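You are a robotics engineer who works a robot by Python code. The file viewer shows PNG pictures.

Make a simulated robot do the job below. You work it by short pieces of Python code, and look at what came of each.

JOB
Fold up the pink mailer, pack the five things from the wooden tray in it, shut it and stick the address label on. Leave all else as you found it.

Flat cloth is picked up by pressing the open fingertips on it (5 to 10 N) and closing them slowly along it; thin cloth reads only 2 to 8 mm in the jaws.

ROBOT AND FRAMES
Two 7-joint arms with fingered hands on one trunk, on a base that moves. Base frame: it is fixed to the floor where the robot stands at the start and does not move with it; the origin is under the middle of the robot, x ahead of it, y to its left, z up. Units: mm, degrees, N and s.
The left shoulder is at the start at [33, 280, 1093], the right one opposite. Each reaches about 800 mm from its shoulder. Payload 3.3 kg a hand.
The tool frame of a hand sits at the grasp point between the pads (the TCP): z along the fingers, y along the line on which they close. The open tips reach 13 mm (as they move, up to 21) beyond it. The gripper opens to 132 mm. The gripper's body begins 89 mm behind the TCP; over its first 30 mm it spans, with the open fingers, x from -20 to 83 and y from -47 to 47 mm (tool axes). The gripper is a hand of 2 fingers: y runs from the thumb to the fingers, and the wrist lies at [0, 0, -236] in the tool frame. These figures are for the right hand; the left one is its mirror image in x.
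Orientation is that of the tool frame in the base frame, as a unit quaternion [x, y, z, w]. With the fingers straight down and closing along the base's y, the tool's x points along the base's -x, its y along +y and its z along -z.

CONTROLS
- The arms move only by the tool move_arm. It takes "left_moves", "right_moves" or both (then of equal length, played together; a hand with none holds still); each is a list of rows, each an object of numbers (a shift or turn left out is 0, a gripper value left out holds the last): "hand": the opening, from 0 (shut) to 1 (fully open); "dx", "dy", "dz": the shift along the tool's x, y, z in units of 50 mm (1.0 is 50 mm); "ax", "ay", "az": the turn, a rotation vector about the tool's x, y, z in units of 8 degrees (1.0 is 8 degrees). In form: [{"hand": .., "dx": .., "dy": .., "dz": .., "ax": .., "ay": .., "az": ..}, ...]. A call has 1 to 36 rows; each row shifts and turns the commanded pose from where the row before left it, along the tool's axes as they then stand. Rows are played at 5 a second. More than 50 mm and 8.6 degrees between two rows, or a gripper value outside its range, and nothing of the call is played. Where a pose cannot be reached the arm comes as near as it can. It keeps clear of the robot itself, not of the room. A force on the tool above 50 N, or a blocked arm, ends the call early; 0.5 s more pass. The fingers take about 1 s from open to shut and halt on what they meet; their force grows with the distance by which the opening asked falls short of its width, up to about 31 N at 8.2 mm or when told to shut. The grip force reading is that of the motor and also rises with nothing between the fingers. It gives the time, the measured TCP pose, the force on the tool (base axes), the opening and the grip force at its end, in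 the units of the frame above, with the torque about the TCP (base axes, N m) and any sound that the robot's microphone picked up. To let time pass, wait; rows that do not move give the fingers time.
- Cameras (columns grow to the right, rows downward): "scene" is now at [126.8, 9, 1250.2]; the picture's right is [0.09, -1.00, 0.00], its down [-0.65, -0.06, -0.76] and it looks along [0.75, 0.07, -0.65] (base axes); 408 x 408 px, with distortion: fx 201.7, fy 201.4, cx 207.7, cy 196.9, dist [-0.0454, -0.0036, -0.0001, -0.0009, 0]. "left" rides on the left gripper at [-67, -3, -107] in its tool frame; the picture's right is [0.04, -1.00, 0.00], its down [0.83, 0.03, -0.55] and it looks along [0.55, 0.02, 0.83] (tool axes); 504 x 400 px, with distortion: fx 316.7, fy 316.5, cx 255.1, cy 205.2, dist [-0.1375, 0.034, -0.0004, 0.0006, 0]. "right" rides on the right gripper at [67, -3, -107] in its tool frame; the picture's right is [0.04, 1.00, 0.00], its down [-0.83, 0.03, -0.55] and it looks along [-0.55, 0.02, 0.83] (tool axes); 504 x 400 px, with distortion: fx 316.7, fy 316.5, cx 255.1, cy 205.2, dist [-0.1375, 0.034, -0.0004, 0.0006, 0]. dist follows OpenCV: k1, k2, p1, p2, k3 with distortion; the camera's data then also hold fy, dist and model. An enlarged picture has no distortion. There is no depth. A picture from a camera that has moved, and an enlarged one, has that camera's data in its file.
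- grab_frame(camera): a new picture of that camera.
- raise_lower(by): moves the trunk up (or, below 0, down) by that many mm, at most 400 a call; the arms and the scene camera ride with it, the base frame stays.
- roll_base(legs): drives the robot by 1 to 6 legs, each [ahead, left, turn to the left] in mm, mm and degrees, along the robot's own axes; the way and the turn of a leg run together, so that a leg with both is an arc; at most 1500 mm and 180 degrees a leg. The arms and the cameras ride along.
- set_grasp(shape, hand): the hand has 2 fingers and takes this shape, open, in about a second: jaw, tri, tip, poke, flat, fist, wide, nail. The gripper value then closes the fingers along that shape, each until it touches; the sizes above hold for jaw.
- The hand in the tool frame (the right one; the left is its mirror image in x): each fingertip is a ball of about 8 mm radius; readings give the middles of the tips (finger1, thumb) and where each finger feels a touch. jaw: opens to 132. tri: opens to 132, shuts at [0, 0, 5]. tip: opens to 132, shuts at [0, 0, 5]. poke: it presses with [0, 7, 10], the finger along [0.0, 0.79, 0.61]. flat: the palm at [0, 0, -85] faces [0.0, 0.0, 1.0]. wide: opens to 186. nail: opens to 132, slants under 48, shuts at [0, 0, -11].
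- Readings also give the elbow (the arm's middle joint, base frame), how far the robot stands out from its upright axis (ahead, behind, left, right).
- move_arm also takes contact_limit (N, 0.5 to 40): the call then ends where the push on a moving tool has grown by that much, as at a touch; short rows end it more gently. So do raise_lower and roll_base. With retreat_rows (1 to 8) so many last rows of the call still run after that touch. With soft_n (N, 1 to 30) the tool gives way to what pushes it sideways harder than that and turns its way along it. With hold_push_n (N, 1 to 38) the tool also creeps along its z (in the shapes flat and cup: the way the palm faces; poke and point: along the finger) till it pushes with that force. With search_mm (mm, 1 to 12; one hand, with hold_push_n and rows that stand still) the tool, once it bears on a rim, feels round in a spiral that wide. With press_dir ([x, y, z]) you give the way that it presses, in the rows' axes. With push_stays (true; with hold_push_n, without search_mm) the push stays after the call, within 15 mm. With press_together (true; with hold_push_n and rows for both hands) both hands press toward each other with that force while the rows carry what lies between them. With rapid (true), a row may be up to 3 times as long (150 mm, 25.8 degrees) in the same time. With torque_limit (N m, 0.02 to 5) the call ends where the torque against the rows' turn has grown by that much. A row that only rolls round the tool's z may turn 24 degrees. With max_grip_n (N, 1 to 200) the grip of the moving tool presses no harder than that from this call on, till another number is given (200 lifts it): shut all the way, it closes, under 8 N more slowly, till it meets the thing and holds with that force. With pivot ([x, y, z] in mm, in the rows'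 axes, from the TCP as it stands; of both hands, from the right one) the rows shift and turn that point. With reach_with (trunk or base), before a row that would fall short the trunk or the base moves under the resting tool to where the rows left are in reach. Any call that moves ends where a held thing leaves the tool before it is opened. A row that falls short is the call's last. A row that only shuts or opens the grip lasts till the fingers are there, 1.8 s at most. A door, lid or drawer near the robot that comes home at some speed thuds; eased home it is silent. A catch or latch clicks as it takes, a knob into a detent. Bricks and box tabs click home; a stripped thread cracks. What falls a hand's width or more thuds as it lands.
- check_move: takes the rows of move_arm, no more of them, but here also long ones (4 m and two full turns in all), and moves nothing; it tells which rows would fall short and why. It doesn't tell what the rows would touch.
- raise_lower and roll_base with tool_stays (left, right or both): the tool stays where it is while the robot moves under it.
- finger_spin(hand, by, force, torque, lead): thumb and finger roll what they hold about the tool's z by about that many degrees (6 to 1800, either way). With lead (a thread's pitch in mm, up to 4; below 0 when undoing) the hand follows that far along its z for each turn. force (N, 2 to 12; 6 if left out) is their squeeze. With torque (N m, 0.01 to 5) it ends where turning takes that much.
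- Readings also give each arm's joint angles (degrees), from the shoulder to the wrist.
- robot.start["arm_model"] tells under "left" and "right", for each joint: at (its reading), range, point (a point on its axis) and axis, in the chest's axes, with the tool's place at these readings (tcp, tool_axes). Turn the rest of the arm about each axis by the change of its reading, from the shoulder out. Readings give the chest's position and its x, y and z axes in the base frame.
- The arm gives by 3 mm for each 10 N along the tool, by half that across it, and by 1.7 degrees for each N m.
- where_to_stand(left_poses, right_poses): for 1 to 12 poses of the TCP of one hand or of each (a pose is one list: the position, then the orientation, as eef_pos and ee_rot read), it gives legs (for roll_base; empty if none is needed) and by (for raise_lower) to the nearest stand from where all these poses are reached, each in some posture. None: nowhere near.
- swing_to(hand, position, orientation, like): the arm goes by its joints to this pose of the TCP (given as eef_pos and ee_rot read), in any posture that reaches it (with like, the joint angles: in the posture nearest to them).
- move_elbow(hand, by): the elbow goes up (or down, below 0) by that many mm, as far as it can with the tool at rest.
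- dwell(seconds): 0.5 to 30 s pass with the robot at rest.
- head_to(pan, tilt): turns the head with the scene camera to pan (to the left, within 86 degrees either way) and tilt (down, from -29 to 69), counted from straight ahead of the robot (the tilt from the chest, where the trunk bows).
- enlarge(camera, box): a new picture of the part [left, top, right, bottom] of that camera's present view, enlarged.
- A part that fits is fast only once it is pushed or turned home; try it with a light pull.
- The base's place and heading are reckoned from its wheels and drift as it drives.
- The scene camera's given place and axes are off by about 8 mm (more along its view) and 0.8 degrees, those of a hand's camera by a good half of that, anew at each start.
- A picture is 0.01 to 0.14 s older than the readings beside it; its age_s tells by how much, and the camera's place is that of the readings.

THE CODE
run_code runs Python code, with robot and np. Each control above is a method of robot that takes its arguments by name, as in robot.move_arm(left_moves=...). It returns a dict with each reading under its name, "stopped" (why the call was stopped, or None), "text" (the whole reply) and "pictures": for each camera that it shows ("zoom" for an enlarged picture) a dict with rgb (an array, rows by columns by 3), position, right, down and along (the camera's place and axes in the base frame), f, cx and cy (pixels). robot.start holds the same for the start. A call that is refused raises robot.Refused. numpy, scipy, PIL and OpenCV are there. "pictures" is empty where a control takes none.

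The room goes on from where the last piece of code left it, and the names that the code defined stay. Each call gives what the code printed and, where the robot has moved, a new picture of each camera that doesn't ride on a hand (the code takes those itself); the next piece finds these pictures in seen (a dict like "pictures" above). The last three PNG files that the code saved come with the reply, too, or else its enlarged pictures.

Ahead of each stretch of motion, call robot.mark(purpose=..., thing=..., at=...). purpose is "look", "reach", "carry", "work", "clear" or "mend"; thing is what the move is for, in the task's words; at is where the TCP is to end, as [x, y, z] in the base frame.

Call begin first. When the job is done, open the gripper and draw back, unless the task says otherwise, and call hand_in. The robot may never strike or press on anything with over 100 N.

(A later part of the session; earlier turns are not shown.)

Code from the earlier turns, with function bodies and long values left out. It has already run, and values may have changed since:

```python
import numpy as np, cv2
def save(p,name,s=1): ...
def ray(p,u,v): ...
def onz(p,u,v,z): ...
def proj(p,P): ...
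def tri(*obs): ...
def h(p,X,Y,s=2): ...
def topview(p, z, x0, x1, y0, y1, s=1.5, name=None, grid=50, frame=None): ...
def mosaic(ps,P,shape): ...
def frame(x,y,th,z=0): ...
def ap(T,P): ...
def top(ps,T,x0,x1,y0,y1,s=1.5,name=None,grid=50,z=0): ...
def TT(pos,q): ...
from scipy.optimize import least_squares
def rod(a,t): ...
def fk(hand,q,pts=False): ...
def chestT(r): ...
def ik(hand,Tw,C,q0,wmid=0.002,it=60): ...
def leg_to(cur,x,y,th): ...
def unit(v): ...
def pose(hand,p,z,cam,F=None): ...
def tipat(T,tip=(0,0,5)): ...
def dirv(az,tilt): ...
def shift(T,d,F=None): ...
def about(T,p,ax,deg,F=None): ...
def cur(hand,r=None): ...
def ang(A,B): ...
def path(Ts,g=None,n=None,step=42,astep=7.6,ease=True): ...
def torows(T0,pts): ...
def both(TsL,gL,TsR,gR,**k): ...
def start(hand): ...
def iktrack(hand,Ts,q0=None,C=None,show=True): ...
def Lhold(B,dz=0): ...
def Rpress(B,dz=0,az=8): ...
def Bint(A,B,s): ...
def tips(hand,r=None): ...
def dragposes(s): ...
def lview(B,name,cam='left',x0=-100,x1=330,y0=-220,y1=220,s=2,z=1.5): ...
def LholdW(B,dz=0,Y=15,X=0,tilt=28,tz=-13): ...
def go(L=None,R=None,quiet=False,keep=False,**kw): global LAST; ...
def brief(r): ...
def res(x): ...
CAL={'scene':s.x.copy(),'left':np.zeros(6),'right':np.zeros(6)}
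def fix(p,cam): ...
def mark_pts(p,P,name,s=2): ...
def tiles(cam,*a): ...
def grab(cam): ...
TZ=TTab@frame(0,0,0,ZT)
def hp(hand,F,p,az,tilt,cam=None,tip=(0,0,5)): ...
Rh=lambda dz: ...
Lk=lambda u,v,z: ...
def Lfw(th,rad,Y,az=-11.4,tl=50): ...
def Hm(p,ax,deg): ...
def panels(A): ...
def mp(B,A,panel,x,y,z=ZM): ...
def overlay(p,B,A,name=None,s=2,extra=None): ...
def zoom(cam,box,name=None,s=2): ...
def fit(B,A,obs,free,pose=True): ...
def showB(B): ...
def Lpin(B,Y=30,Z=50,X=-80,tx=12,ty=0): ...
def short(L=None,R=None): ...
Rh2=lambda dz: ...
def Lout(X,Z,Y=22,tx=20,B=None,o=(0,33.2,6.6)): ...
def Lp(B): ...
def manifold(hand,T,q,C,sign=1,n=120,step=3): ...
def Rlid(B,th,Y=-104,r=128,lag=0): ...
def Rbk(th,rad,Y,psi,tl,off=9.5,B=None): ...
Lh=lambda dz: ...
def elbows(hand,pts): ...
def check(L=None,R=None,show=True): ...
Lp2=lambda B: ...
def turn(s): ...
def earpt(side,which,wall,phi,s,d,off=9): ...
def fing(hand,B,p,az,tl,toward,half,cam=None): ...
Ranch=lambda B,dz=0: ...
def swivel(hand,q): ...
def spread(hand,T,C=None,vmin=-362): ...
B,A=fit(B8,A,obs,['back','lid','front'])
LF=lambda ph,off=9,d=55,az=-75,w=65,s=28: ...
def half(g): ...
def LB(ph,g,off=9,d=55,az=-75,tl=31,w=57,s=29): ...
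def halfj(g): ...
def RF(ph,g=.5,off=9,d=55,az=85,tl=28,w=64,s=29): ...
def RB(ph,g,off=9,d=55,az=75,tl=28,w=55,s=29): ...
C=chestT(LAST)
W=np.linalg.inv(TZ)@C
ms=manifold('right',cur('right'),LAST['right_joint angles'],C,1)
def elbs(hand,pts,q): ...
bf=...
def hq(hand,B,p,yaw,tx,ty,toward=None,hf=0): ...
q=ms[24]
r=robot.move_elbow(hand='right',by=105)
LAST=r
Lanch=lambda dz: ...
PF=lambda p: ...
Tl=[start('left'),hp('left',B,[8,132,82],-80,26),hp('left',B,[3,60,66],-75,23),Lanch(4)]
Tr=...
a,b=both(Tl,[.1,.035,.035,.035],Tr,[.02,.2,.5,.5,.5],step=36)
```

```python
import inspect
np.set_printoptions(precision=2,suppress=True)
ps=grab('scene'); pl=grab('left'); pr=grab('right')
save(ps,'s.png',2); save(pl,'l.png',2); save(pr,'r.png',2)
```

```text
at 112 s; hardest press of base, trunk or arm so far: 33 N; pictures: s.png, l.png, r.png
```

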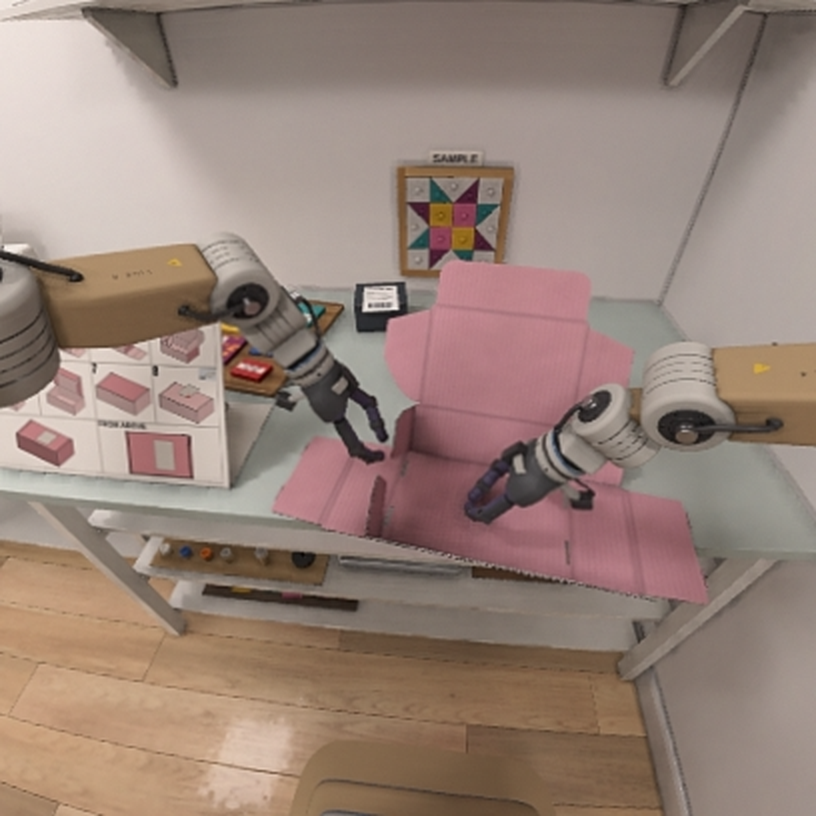

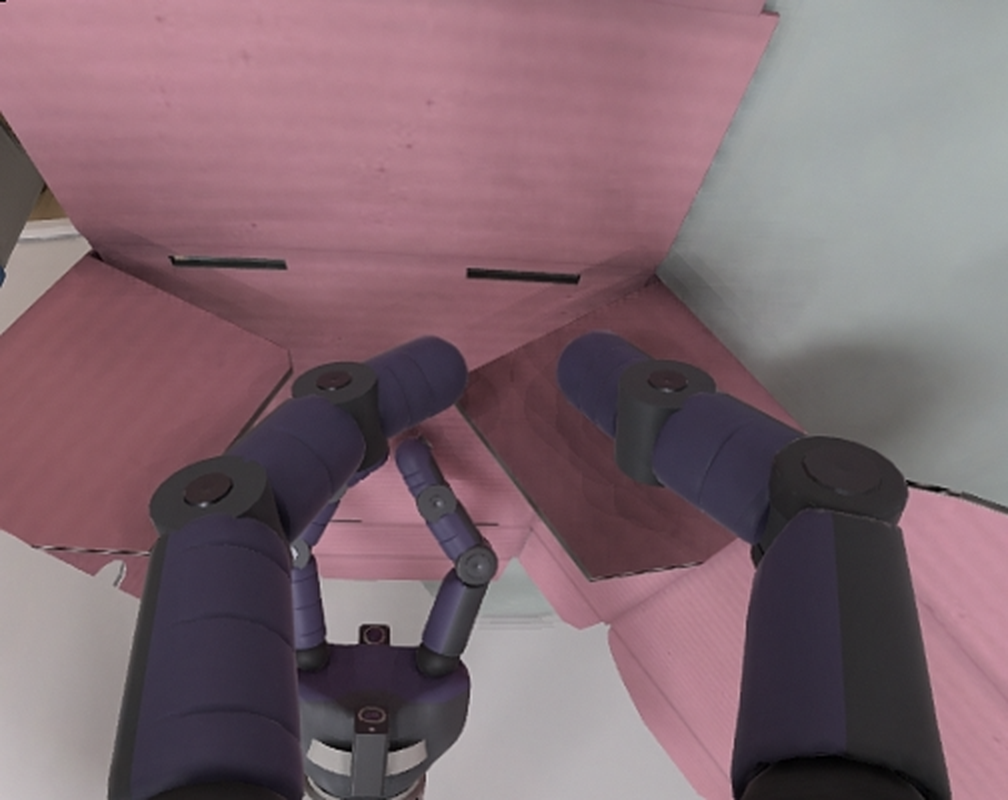

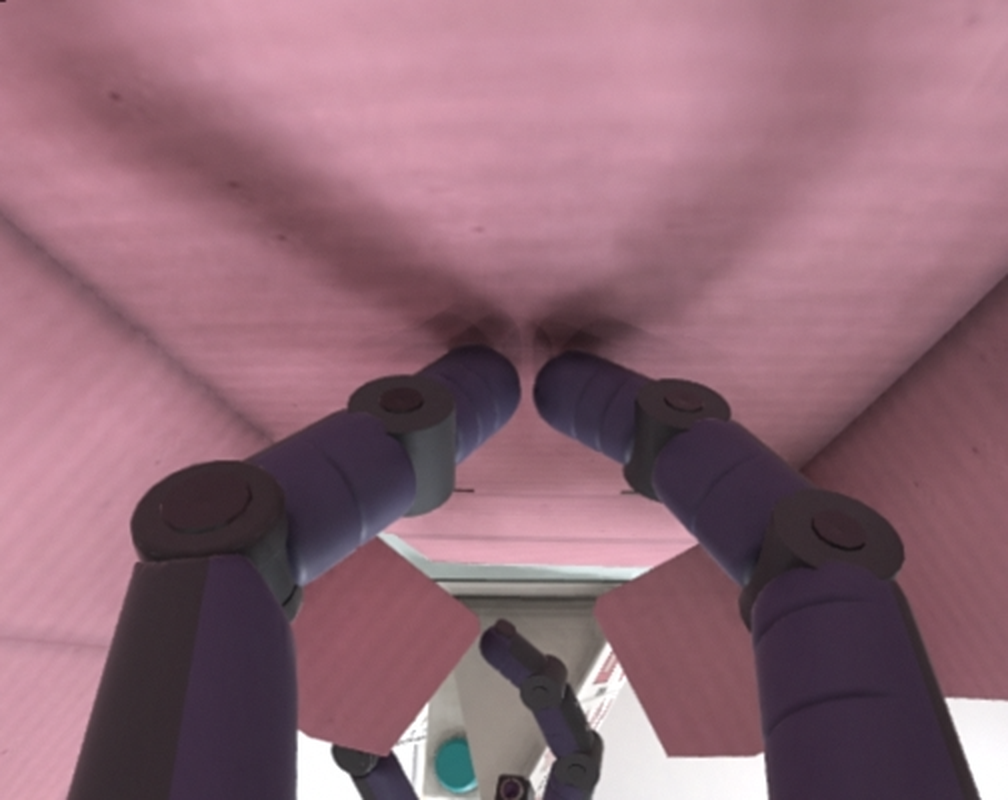

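```python
iB=np.linalg.inv(B)
def showp(p,nm=''):
    for T,g in p:
        Tb=np.linalg.inv(B)@T; print(nm,Tb[:3,3].round(),'z',Tb[:3,2].round(2),'y',Tb[:3,1].round(2),g if g is None else round(g,2))
showp([(cur('left'),0.1)]+a,'L'); showp([(cur('right'),0)]+b,'R')
print(check(a,b)); print(A)
```

```text
L [ 35. 152.  58.] z [ 0.07 -0.49 -0.87] y [-0.99 -0.14 -0.  ] 0.1
L [ 27. 149.  69.] z [ 0.07 -0.47 -0.88] y [-0.99 -0.15 -0.  ] 0.08
L [ 13. 140.  83.] z [ 0.07 -0.45 -0.89] y [-0.99 -0.16 -0.  ] 0.05
L [  5. 130.  86.] z [ 0.08 -0.43 -0.9 ] y [-0.98 -0.18  0.  ] 0.04
L [  2. 112.  84.] z [ 0.09 -0.41 -0.91] y [-0.98 -0.21  0.  ] 0.04
L [ 2. 89. 79.] z [ 0.09 -0.4  -0.91] y [-0.97 -0.23  0.  ] 0.04
L [ 3. 68. 73.] z [ 0.1  -0.38 -0.92] y [-0.97 -0.25  0.  ] 0.04
L [ 2. 50. 65.] z [ 0.1  -0.37 -0.92] y [-0.96 -0.27  0.  ] 0.04
L [ 1. 34. 54.] z [ 0.11 -0.37 -0.92] y [-0.96 -0.28  0.  ] 0.04
L [ 0. 19. 40.] z [ 0.11 -0.36 -0.93] y [-0.96 -0.29  0.  ] 0.04
L [-0.  7. 27.] z [ 0.11 -0.36 -0.93] y [-0.95 -0.3   0.  ] 0.04
L [-1.  2. 21.] z [ 0.12 -0.36 -0.93] y [-0.95 -0.31  0.  ] 0.04
R [-1.  5. 16.] z [ 0.08  0.55 -0.83] y [-0.99  0.13 -0.01] 0
R [ 0. -5. 36.] z [ 0.06  0.51 -0.86] y [-0.99  0.12 -0.  ] 0.05
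R [ -1. -26.  68.] z [ 0.04  0.44 -0.9 ] y [-0.99  0.11  0.01] 0.12
R [ -4. -49.  87.] z [ 0.01  0.37 -0.93] y [-1.    0.09  0.03] 0.18
R [ -8. -77.  91.] z [-0.    0.32 -0.95] y [-1.    0.07  0.03] 0.25
R [ -16. -115.   93.] z [-0.    0.28 -0.96] y [-1.    0.05  0.02] 0.33
R [ -29. -151.   94.] z [-0.    0.25 -0.97] y [-1.    0.02  0.01] 0.42
R [ -50. -171.   95.] z [-0.    0.21 -0.98] y [-1.  0.  0.] 0.5
R [ -87. -180.   90.] z [ 0.    0.21 -0.98] y [-1.  0.  0.] 0.5
R [ -90. -181.   73.] z [ 0.    0.21 -0.98] y [-1.  0.  0.] 0.5
R [ -83. -181.   44.] z [ 0.    0.21 -0.98] y [-1.  0.  0.] 0.5
R [ -75. -179.   26.] z [ 0.    0.21 -0.98] y [-1.  0.  0.] 0.5
OK
  R elbow min v -348.0 end [-153. -339.  426.] [ 119.   35. -131.  118.  -46.    8.   -3.]
  L elbow end [-95. 322. 345.] [  97.   -4. -107.   64.  -54.   14.   -6.]
True
{'front': np.float64(63.7262924748593), 'back': np.float64(52.68871679139948), 'lid': np.float64(13.413277741868852), 'flap': 0, 'wingL': 0, 'wingR': 0, 'earFL': np.float64(-1.5425757871051347), 'earFR': np.float64(-1.157205400689458), 'earBL': 0, 'earBR': np.float64(1.432140242119589), 'sideL': 0, 'sideR': 0, 'sp1L': 0, 'sp1R': 0, 'sp2L': 0, 'sp2R': 0}
at 112 s; hardest press of base, trunk or arm so far: 33 N; pictures: scene
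```

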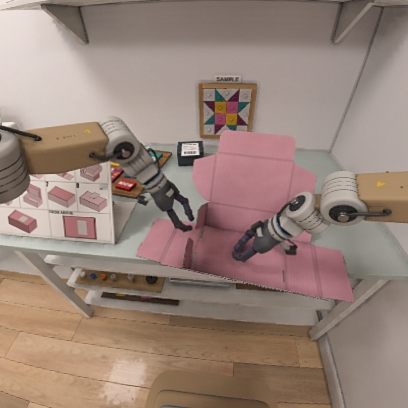

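```python
robot.mark(purpose='reach',thing='right front ear of the mailer (left hand takes over holding the floor)',at=[float(v) for v in b[-1][0][:3,3]])
r=go(a,b)
robot.mark(purpose='work',thing='hold the mailer floor down',at=[float(v) for v in Lanch(0)[:3,3]])
r=go([(start('left'),None)]*4,None,hold_push_n=20,push_stays=True,press_dir=[float(v) for v in cur('left')[:3,:3].T@[0,0,-1.]])
A.update(earFL=85,earBL=83,front=62,back=54,lid=8)
ps=zoom('scene',[120,110,380,330]); pl=grab('left'); pr=grab('right')
overlay(ps,B,A,'s.png'); overlay(pl,B,A,'l.png'); overlay(pr,B,A,'r.png')
```

```text
left off target [ 0.27 -1.06  0.86] 0.6
   right off target [-1.44 -1.79 -7.03] 0.7
t 114.4 stopped: None
  L pos [455.9  39.5 782.5] uvz [ 42.73  45.04 782.5 ] F [0.1 0.8 0.5] w 6.4 gf 0.1 q [  97   -3 -105   67  -55   12   -5] elb [ -91  324 1107]
  R pos [ 334.2 -116.2  779.8] uvz [ -59.09 -124.33  779.8 ] F [-0.5 -0.1 -0.3] w 65.3 gf 0.0 q [ 115   37 -126  118  -51    5   -4] elb [-148 -347 1173]
   hardest press of base, trunk or arm so far: 33 N
   left off target [ 3.  -1.5 -6.2] 0.5
t 115.7 stopped: None
  L pos [458.9  38.  776.3] uvz [ 45.89  43.92 776.3 ] F [ 5.1  0.5 16.6] w 8.1 gf 10.8 q [  96   -4 -106   65  -54   11   -6] elb [ -93  325 1104]
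  R pos [ 334.8 -117.3  779.5] uvz [ -58.36 -125.35  779.5 ] F [ 0.5 -0.4 -0.1] w 65.3 gf 0.0 q [ 114   37 -126  118  -51    6   -4] elb [-149 -346 1174]
   left_mean force: [0.68, 1.41, 12.05] | left_touch: [-, [-3.2, -7.3, 10.2]] | right_mean force: [0.22, 0.15, 0.16] | hardest press of base, trunk or arm so far: 33 N
at 116 s; hardest press of base, trunk or arm so far: 33 N; pictures: scene, s.png, l.png, r.png
```

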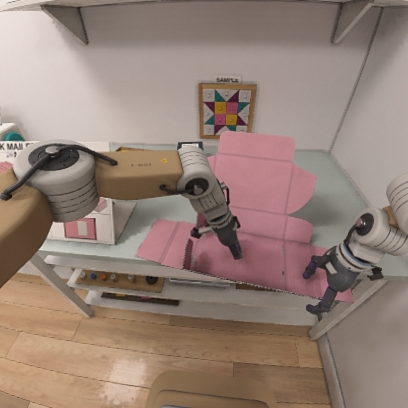

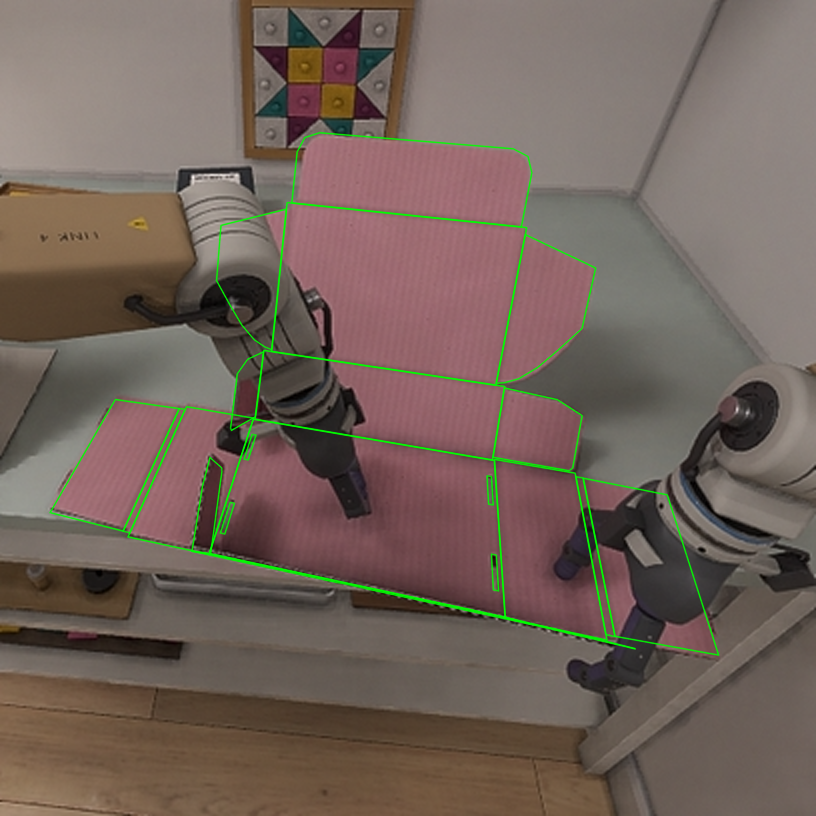

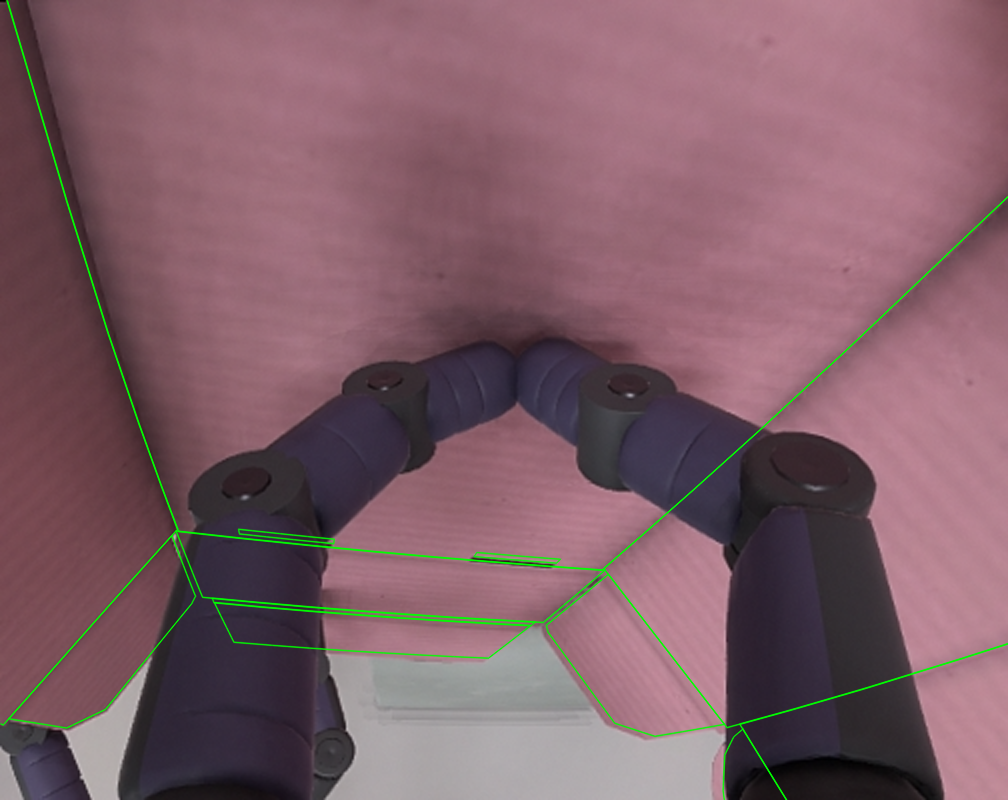

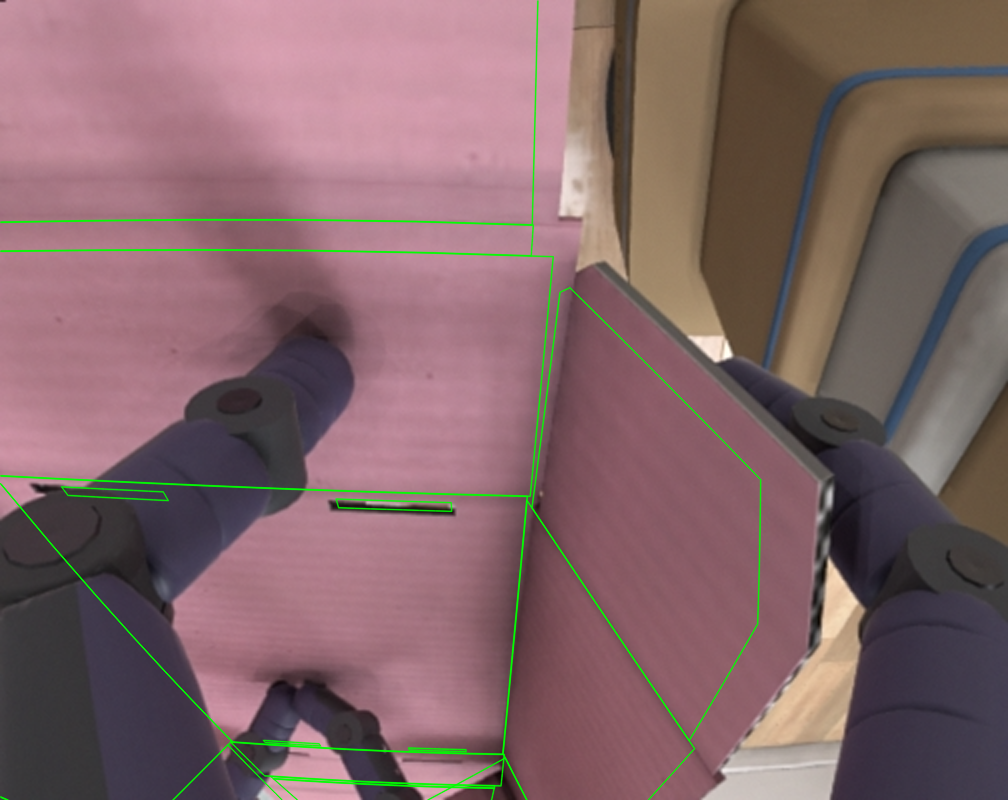

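```python
Ts=[start('right')]+[PF(earpt('R','F',64,ph,30,54)) for ph in (12,35,60,85,110,135,150,161)]
p1=path(Ts,[.5]*len(Ts),step=24)
Ts2=[Ts[-1]]+[PF(earpt('R','F',64,ph,30,54)) for ph in (135,105,75)]
p2=path(Ts2,[.5]*len(Ts2),step=30)
print(len(p1),len(p2)); print(check(None,p1+p2))
# back ear
Tb=[Ts2[-1],hq('right',B,[-10,-190,50],-90,0,16,[-1,0,0],41),fing('right',B,[95,-216,32],66,24,[1,0,0],41),fing('right',B,[126,-212,23],62,26,[1,0,0],41),fing('right',B,[127,-186,22],62,28,[1,0,0],41)]
p3=path(Tb,[.5]*5,step=36)
print(len(p3)); print(check(None,p1+p2+p3))
e,q=elbows('right',p1+p2+p3); print(e.round())
```

```text
9 4
OK
  R elbow min v -345.0 end [-130. -303.  425.] [ 116.   27. -123.   98.  -52.   19.  -10.]
True
8
OK
  R elbow min v -368.0 end [-142. -350.  368.] [ 104.   38. -120.   86.  -38.   11.   -1.]
  ELBOW TOO NEAR THE WALL
False
[[-149. -345.  412.]
 [-147. -340.  418.]
 [-142. -330.  422.]
 [-134. -313.  424.]
 [-126. -294.  425.]
 [-119. -276.  424.]
 [-114. -262.  421.]
 [-111. -254.  418.]
 [-110. -252.  417.]
 [-112. -257.  420.]
 [-119. -275.  424.]
 [-125. -293.  425.]
 [-130. -303.  425.]
 [-135. -316.  422.]
 [-141. -330.  417.]
 [-147. -344.  410.]
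 [-154. -357.  400.]
 [-159. -368.  390.]
 [-154. -365.  379.]
 [-146. -355.  371.]
 [-142. -350.  368.]]
at 116 s; hardest press of base, trunk or arm so far: 33 N; pictures: scene
```

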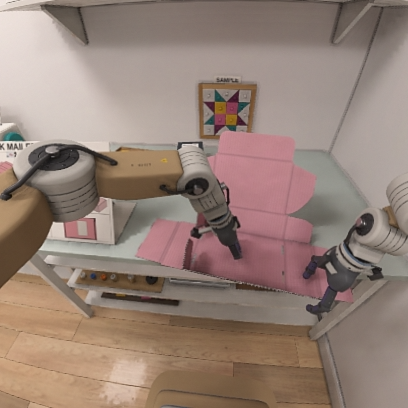

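```python
robot.mark(purpose='work',thing='fold the right front ear in',at=[float(v) for v in p2[-1][0][:3,3]])
r=go(None,p1+p2)
A.update(earFR=83)
ps=zoom('scene',[120,110,380,330]); pl=grab('left'); pr=grab('right')
overlay(ps,B,A,'s.png'); overlay(pl,B,A,'l.png'); overlay(pr,B,A,'r.png')
```

```text
right off target [0.03 0.28 1.7 ] 0.4
t 118.8 stopped: None
  L pos [456.   39.1 777.4] uvz [ 42.88  44.66 777.4 ] F [-3.3  2.  20.5] w 6.3 gf 0.0 q [  96   -4 -106   66  -54   11   -5] elb [ -93  323 1104]
  R pos [ 409.9 -100.9  817.3] uvz [ 14.18 -99.92 817.3 ] F [-0.3 -0.1 -0.4] w 65.9 gf 0.1 q [ 116   28 -122   99  -54   18  -10] elb [-133 -304 1185]
   left_touch: [[-5.1, 10.1, 13.8], [-5.2, -11.8, 14.4]] | hardest press of base, trunk or arm so far: 33 N
at 119 s; hardest press of base, trunk or arm so far: 33 N; pictures: scene, s.png, l.png, r.png
```

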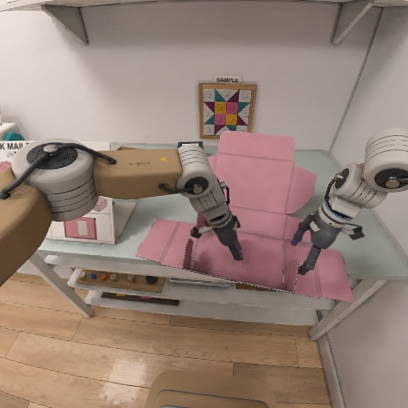

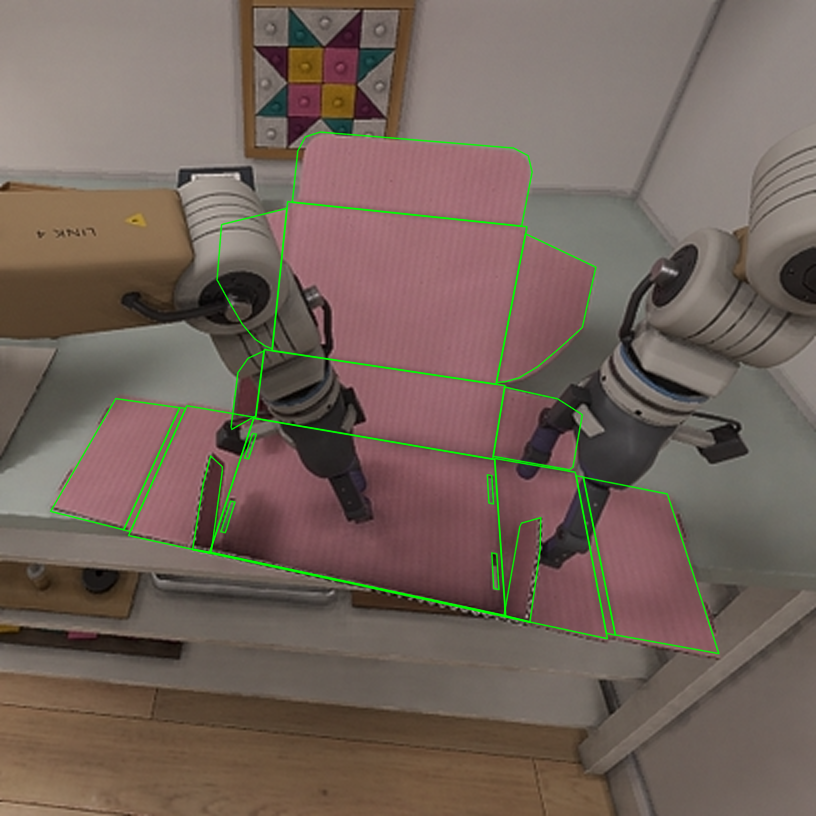

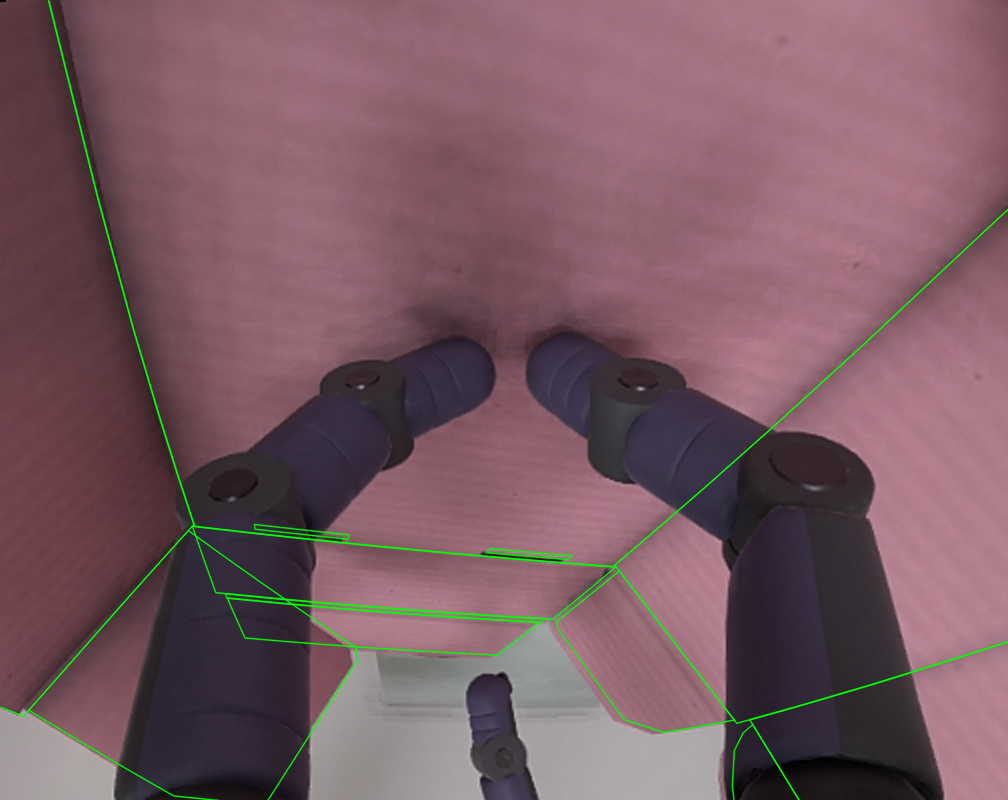

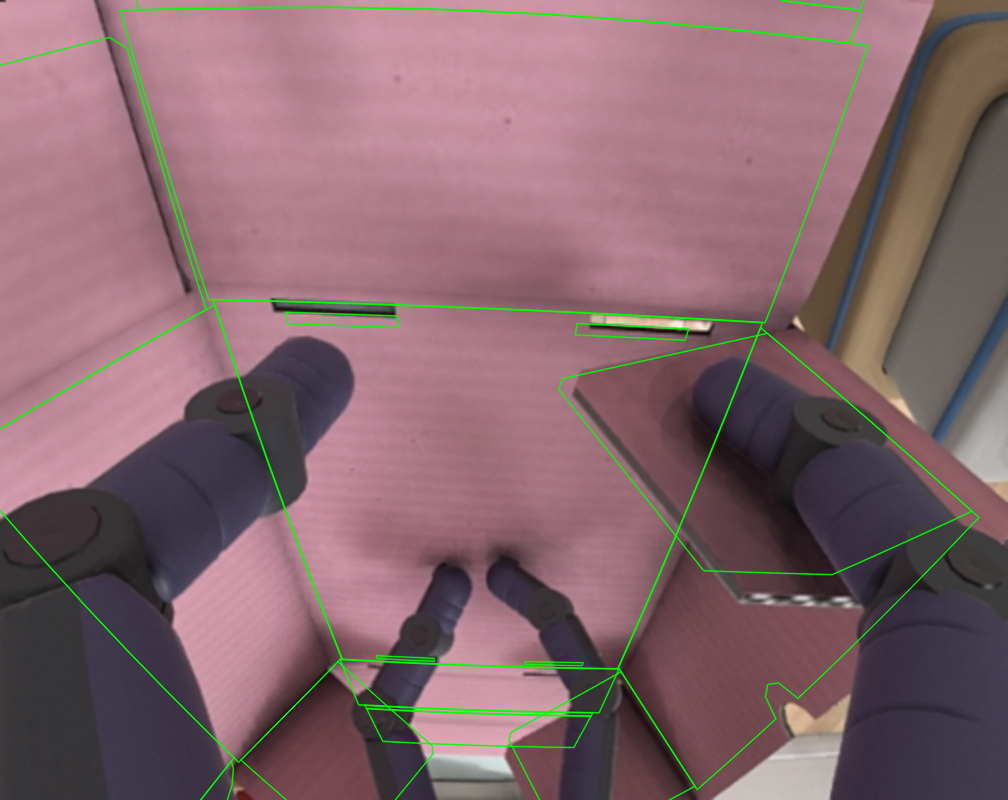

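```python
print(CAL)
save(pr,'r.png',2)
z1=zoom('right',[90,120,220,200],'z1.png',2); z2=zoom('right',[270,130,420,220],'z2.png',2)
```

```text
{'scene': array([-3.09, -1.17,  4.57,  0.29, -0.31,  0.23]), 'left': array([0., 0., 0., 0., 0., 0.]), 'right': array([0., 0., 0., 0., 0., 0.])}
at 119 s; hardest press of base, trunk or arm so far: 33 N; pictures: r.png, z1.png, z2.png
```

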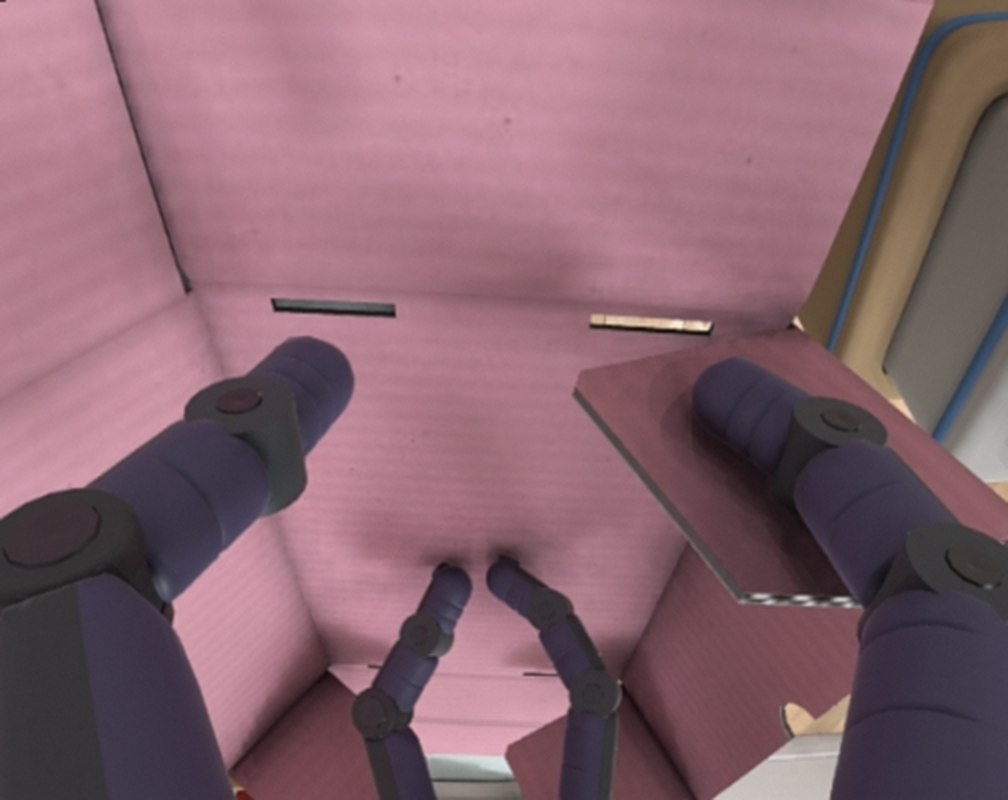

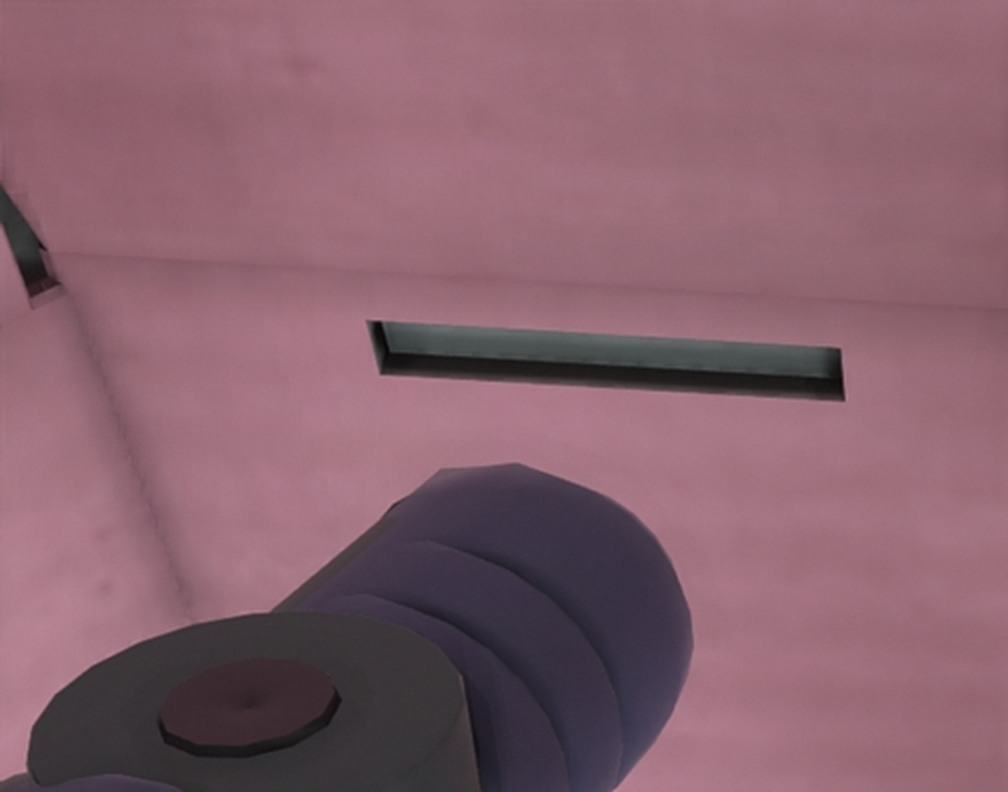

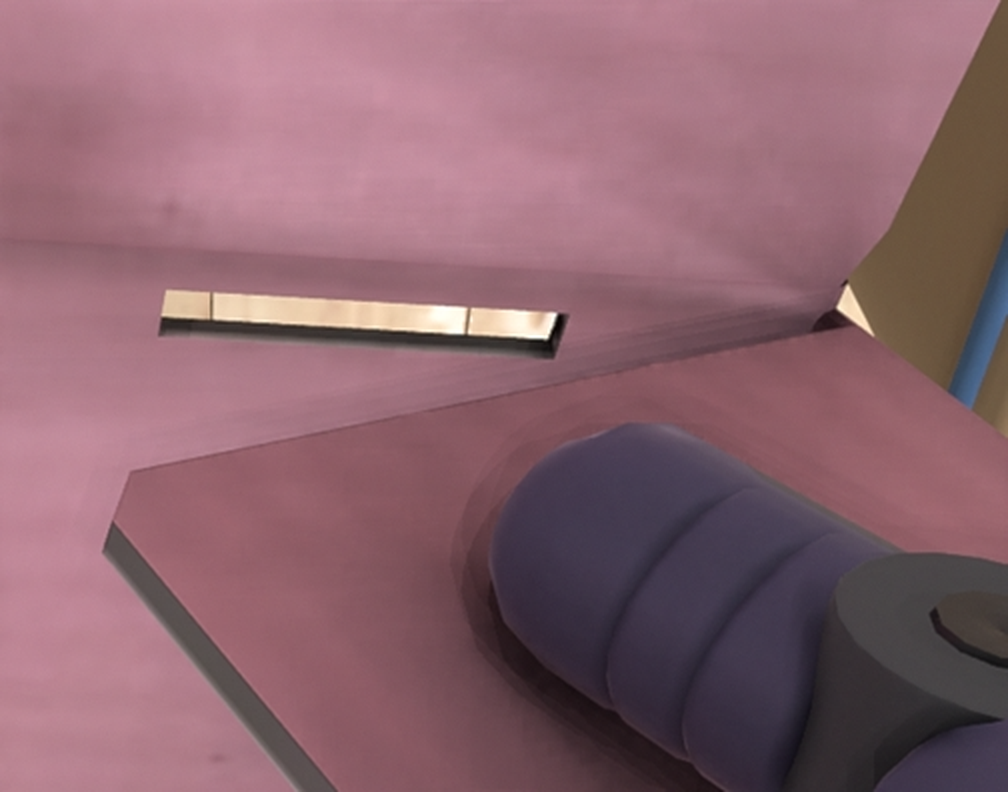

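```python
obsR=[(z1,367,321,ap(B,[58.8,-121.3,3])),(z1,841,349,ap(B,[25.9,-121.3,3])),(z1,381,374,ap(B,[58.8,-117.1,3])),(z1,845,401,ap(B,[25.9,-117.1,3])),
(z2,166,290,ap(B,[-25.9,-121.3,3])),(z2,569,313,ap(B,[-58.8,-121.3,3])),(z2,159,335,ap(B,[-25.9,-117.1,3])),(z2,554,358,ap(B,[-58.8,-117.1,3])),
(pr,524,674,ap(B,[-25.9,119.2,3])),(pr,368,666,ap(B,[58.8,119.2,3])),(pr,622,680,ap(B,[-80,124,3])),(pr,330,668,ap(B,[80,124,3]))]
tr=tips('right'); tl=tips('left'); print(proj(pr,tr)*2,proj(pl,tl)*2,proj(pr,tl)*2)
uv=proj(pr,tr)*2; i=np.argsort(uv[:,0]); obsR+=[(pr,312,380,tr[i[0]]),(pr,735,401,tr[i[1]])]
uv=proj(pr,tl)*2; i=np.argsort(uv[:,0]); obsR+=[(pr,452,585,tl[i[0]]),(pr,504,578,tl[i[1]])]
def resR(x):
    CAL['right']=x; out=[]
    for p,X,Y,P in obsR:
        o,d=ray(*h(fix(p,'right'),X,Y)); v=P-o; out+=list(v-d*(v@d))
    return np.r_[out,x[:3]*.1,x[3:]*.8]
s=least_squares(resR,np.zeros(6)); print(s.x,np.linalg.norm(s.fun[:-6].reshape(-1,3),axis=1)); CAL['right']=s.x
pr=grab('right'); overlay(pr,B,A,'r.png',extra=np.r_[tr,tl]);
```

```text
[[714.72 376.4 ]
 [313.41 368.88]] [[457.16 382.07]
 [566.84 379.77]] [[504.68 564.96]
 [452.82 575.22]]
[-2.61 -1.51 15.96 -0.51  0.23 -0.87] [1.32 1.38 1.03 1.1  1.47 1.54 1.13 1.15 0.16 0.24 1.06 1.   3.82 5.39 0.73 2.01]
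at 119 s; hardest press of base, trunk or arm so far: 33 N; pictures: r.png
```

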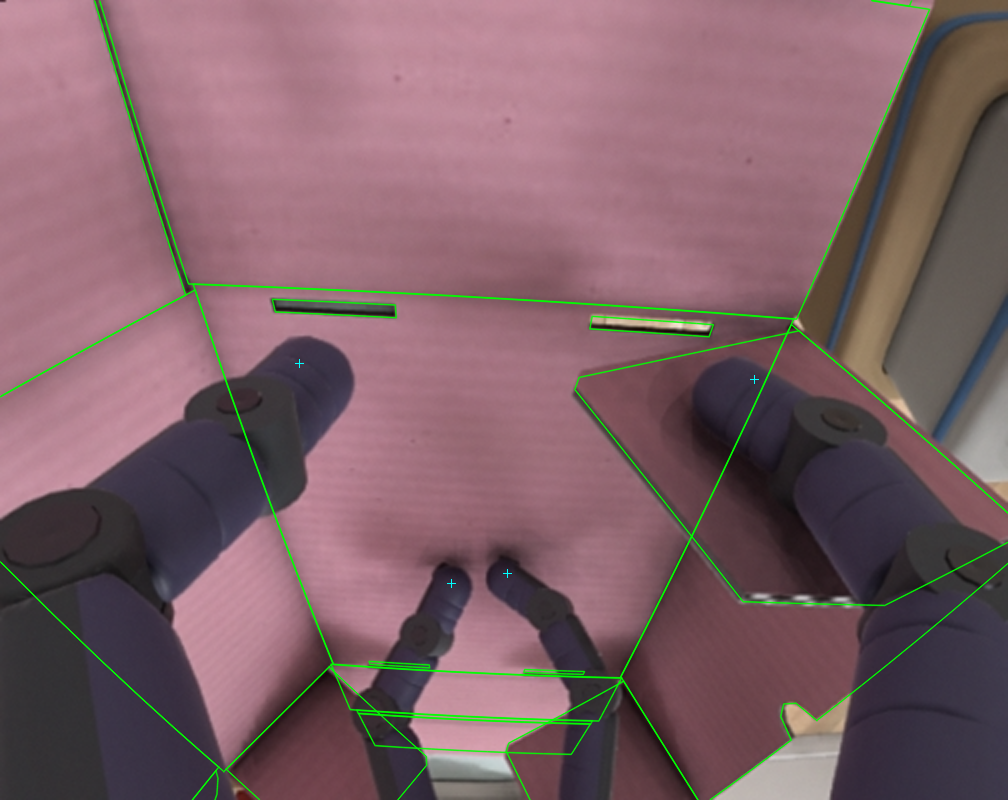

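```python
X1=[1,0,0]
Tb=[start('right'),hq('right',B,[-15,-180,52],-92,0,14,[-1,0,0],41),fing('right',B,[92,-213,32],58,21,X1,41),fing('right',B,[126,-211,23],54,26,X1,41),fing('right',B,[127,-186,22],58,28,X1,41)]
p3=path(Tb,[.5]*5,step=36)
seq=[RB(0,.5,az=60),RB(15,.5,az=63),RB(35,.4,az=68),RB(60,.22,az=75),RB(90,.2,az=82,tl=26),RB(120,.2,az=87,tl=24),RB(145,.2,az=87,tl=22),RB(160,.2,az=87,tl=22)]
p4=path([Tb[-1]]+[s[0] for s in seq],[.5]+[s[1] for s in seq],step=24)
seq2=[RB(135,.2,az=87,tl=23),RB(105,.2,az=85,tl=25),RB(72,.2,az=80,tl=27)]
p5=path([seq[-1][0]]+[s[0] for s in seq2],[.2]*4,step=30)
print(len(p3),len(p4),len(p5)); print(check(None,p3+p4+p5)); showp(p3+p4+p5)
e,q=elbows('right',p3+p4+p5); print(e[:,1].round())
```

```text
9 9 4
OK
  R elbow min v -369.0 end [-150. -353.  391.] [ 110.   38. -120.   94.  -43.   18.  -11.]
  ELBOW TOO NEAR THE WALL
False
 [   7. -164.   56.] z [ 0.    0.22 -0.98] y [-1.    0.01  0.  ] 0.5
 [  27. -183.   56.] z [ 0.    0.24 -0.97] y [-1.    0.04  0.01] 0.5
 [  35. -187.   55.] z [ 0.04  0.27 -0.96] y [-0.99  0.16  0.  ] 0.5
 [  40. -190.   51.] z [ 0.08  0.28 -0.96] y [-0.96  0.27 -0.  ] 0.5
 [  44. -191.   45.] z [ 0.13  0.3  -0.95] y [-0.92  0.38 -0.  ] 0.5
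 [  52. -192.   39.] z [ 0.17  0.3  -0.94] y [-0.87  0.49 -0.  ] 0.5
 [  76. -191.   31.] z [ 0.23  0.33 -0.92] y [-0.83  0.56 -0.  ] 0.5
 [  93. -183.   27.] z [ 0.25  0.37 -0.89] y [-0.83  0.56  0.  ] 0.5
 [  91. -166.   26.] z [ 0.25  0.4  -0.88] y [-0.85  0.53  0.  ] 0.5
 [  79. -161.   24.] z [ 0.24  0.4  -0.88] y [-0.86  0.52  0.  ] 0.5
 [  59. -161.   28.] z [ 0.22  0.41 -0.88] y [-0.88  0.47  0.  ] 0.5
 [  44. -163.   43.] z [ 0.18  0.44 -0.88] y [-0.93  0.38  0.  ] 0.4
 [  39. -155.   54.] z [ 0.12  0.45 -0.88] y [-0.97  0.26 -0.  ] 0.22
 [  31. -136.   60.] z [ 0.07  0.44 -0.9 ] y [-0.99  0.16 -0.  ] 0.2
 [  30. -114.   60.] z [ 0.03  0.42 -0.91] y [-1.    0.08 -0.  ] 0.2
 [ 37. -93.  56.] z [ 0.02  0.39 -0.92] y [-1.    0.05  0.  ] 0.2
 [ 47. -80.  49.] z [ 0.02  0.37 -0.93] y [-1.    0.05  0.  ] 0.2
 [ 53. -75.  45.] z [ 0.02  0.37 -0.93] y [-1.    0.05  0.  ] 0.2
 [ 42. -86.  53.] z [ 0.02  0.39 -0.92] y [-1.    0.05  0.  ] 0.2
 [  30. -112.   61.] z [ 0.03  0.41 -0.91] y [-1.    0.08 -0.  ] 0.2
 [  32. -135.   60.] z [ 0.06  0.44 -0.9 ] y [-0.99  0.14 -0.  ] 0.2
 [  34. -147.   58.] z [ 0.08  0.45 -0.89] y [-0.98  0.17 -0.  ] 0.2
[-312. -321. -332. -342. -351. -356. -357. -354. -349. -352. -362. -369. -363. -344. -319. -291. -270. -262. -281. -318. -342. -353.]
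at 119 s; hardest press of base, trunk or arm so far: 33 N; pictures: scene
```

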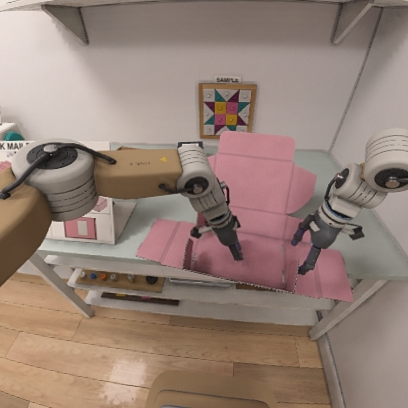

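```python
seq=[RB(0,.5,az=59,tl=27),RB(15,.5,az=60,tl=25),RB(35,.4,az=64,tl=23),RB(60,.22,az=72,tl=22),RB(90,.2,az=81,tl=22),RB(120,.2,az=87,tl=22),RB(145,.2,az=87,tl=22),RB(160,.2,az=87,tl=22)]
p4=path([Tb[-1]]+[s[0] for s in seq],[.5]+[s[1] for s in seq],step=24)
seq2=[RB(135,.2,az=87,tl=22),RB(105,.2,az=85,tl=22),RB(72,.2,az=80,tl=22)]
p5=path([seq[-1][0]]+[s[0] for s in seq2],[.2]*4,step=30)
if check(None,p3+p4+p5):
    robot.mark(purpose='work',thing='fold the right back ear in',at=[float(v) for v in p5[-1][0][:3,3]])
    r=go(None,p3+p4+p5)
    A.update(earBR=83)
    ps=zoom('scene',[120,110,380,330]); pl=grab('left'); pr=grab('right')
    overlay(ps,B,A,'s.png'); overlay(pl,B,A,'l.png'); overlay(pr,B,A,'r.png')
```

```text
OK
  R elbow min v -357.0 end [-140. -334.  400.] [ 111.   34. -120.   92.  -47.   19.   -9.]
   right off target [ 0.77  0.85 -0.8 ] 0.3
t 123.5 stopped: None
  L pos [458.2  39.5 778.3] uvz [ 45.01  45.32 778.3 ] F [ 1.4  4.  19.7] w 6.4 gf 0.1 q [  96   -4 -106   66  -54   11   -6] elb [ -93  323 1104]
  R pos [ 451.  -111.3  817.9] uvz [  56.24 -105.23  817.9 ] F [ 0.   0.5 -0.2] w 27.1 gf 0.0 q [ 112   34 -121   93  -46   19   -8] elb [-140 -333 1165]
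   left_touch: [[-4.7, 10.5, 13.9], [-4.9, -14.5, 14.4]] | hardest press of base, trunk or arm so far: 33 N
at 124 s; hardest press of base, trunk or arm so far: 33 N; pictures: scene, s.png, l.png, r.png
```

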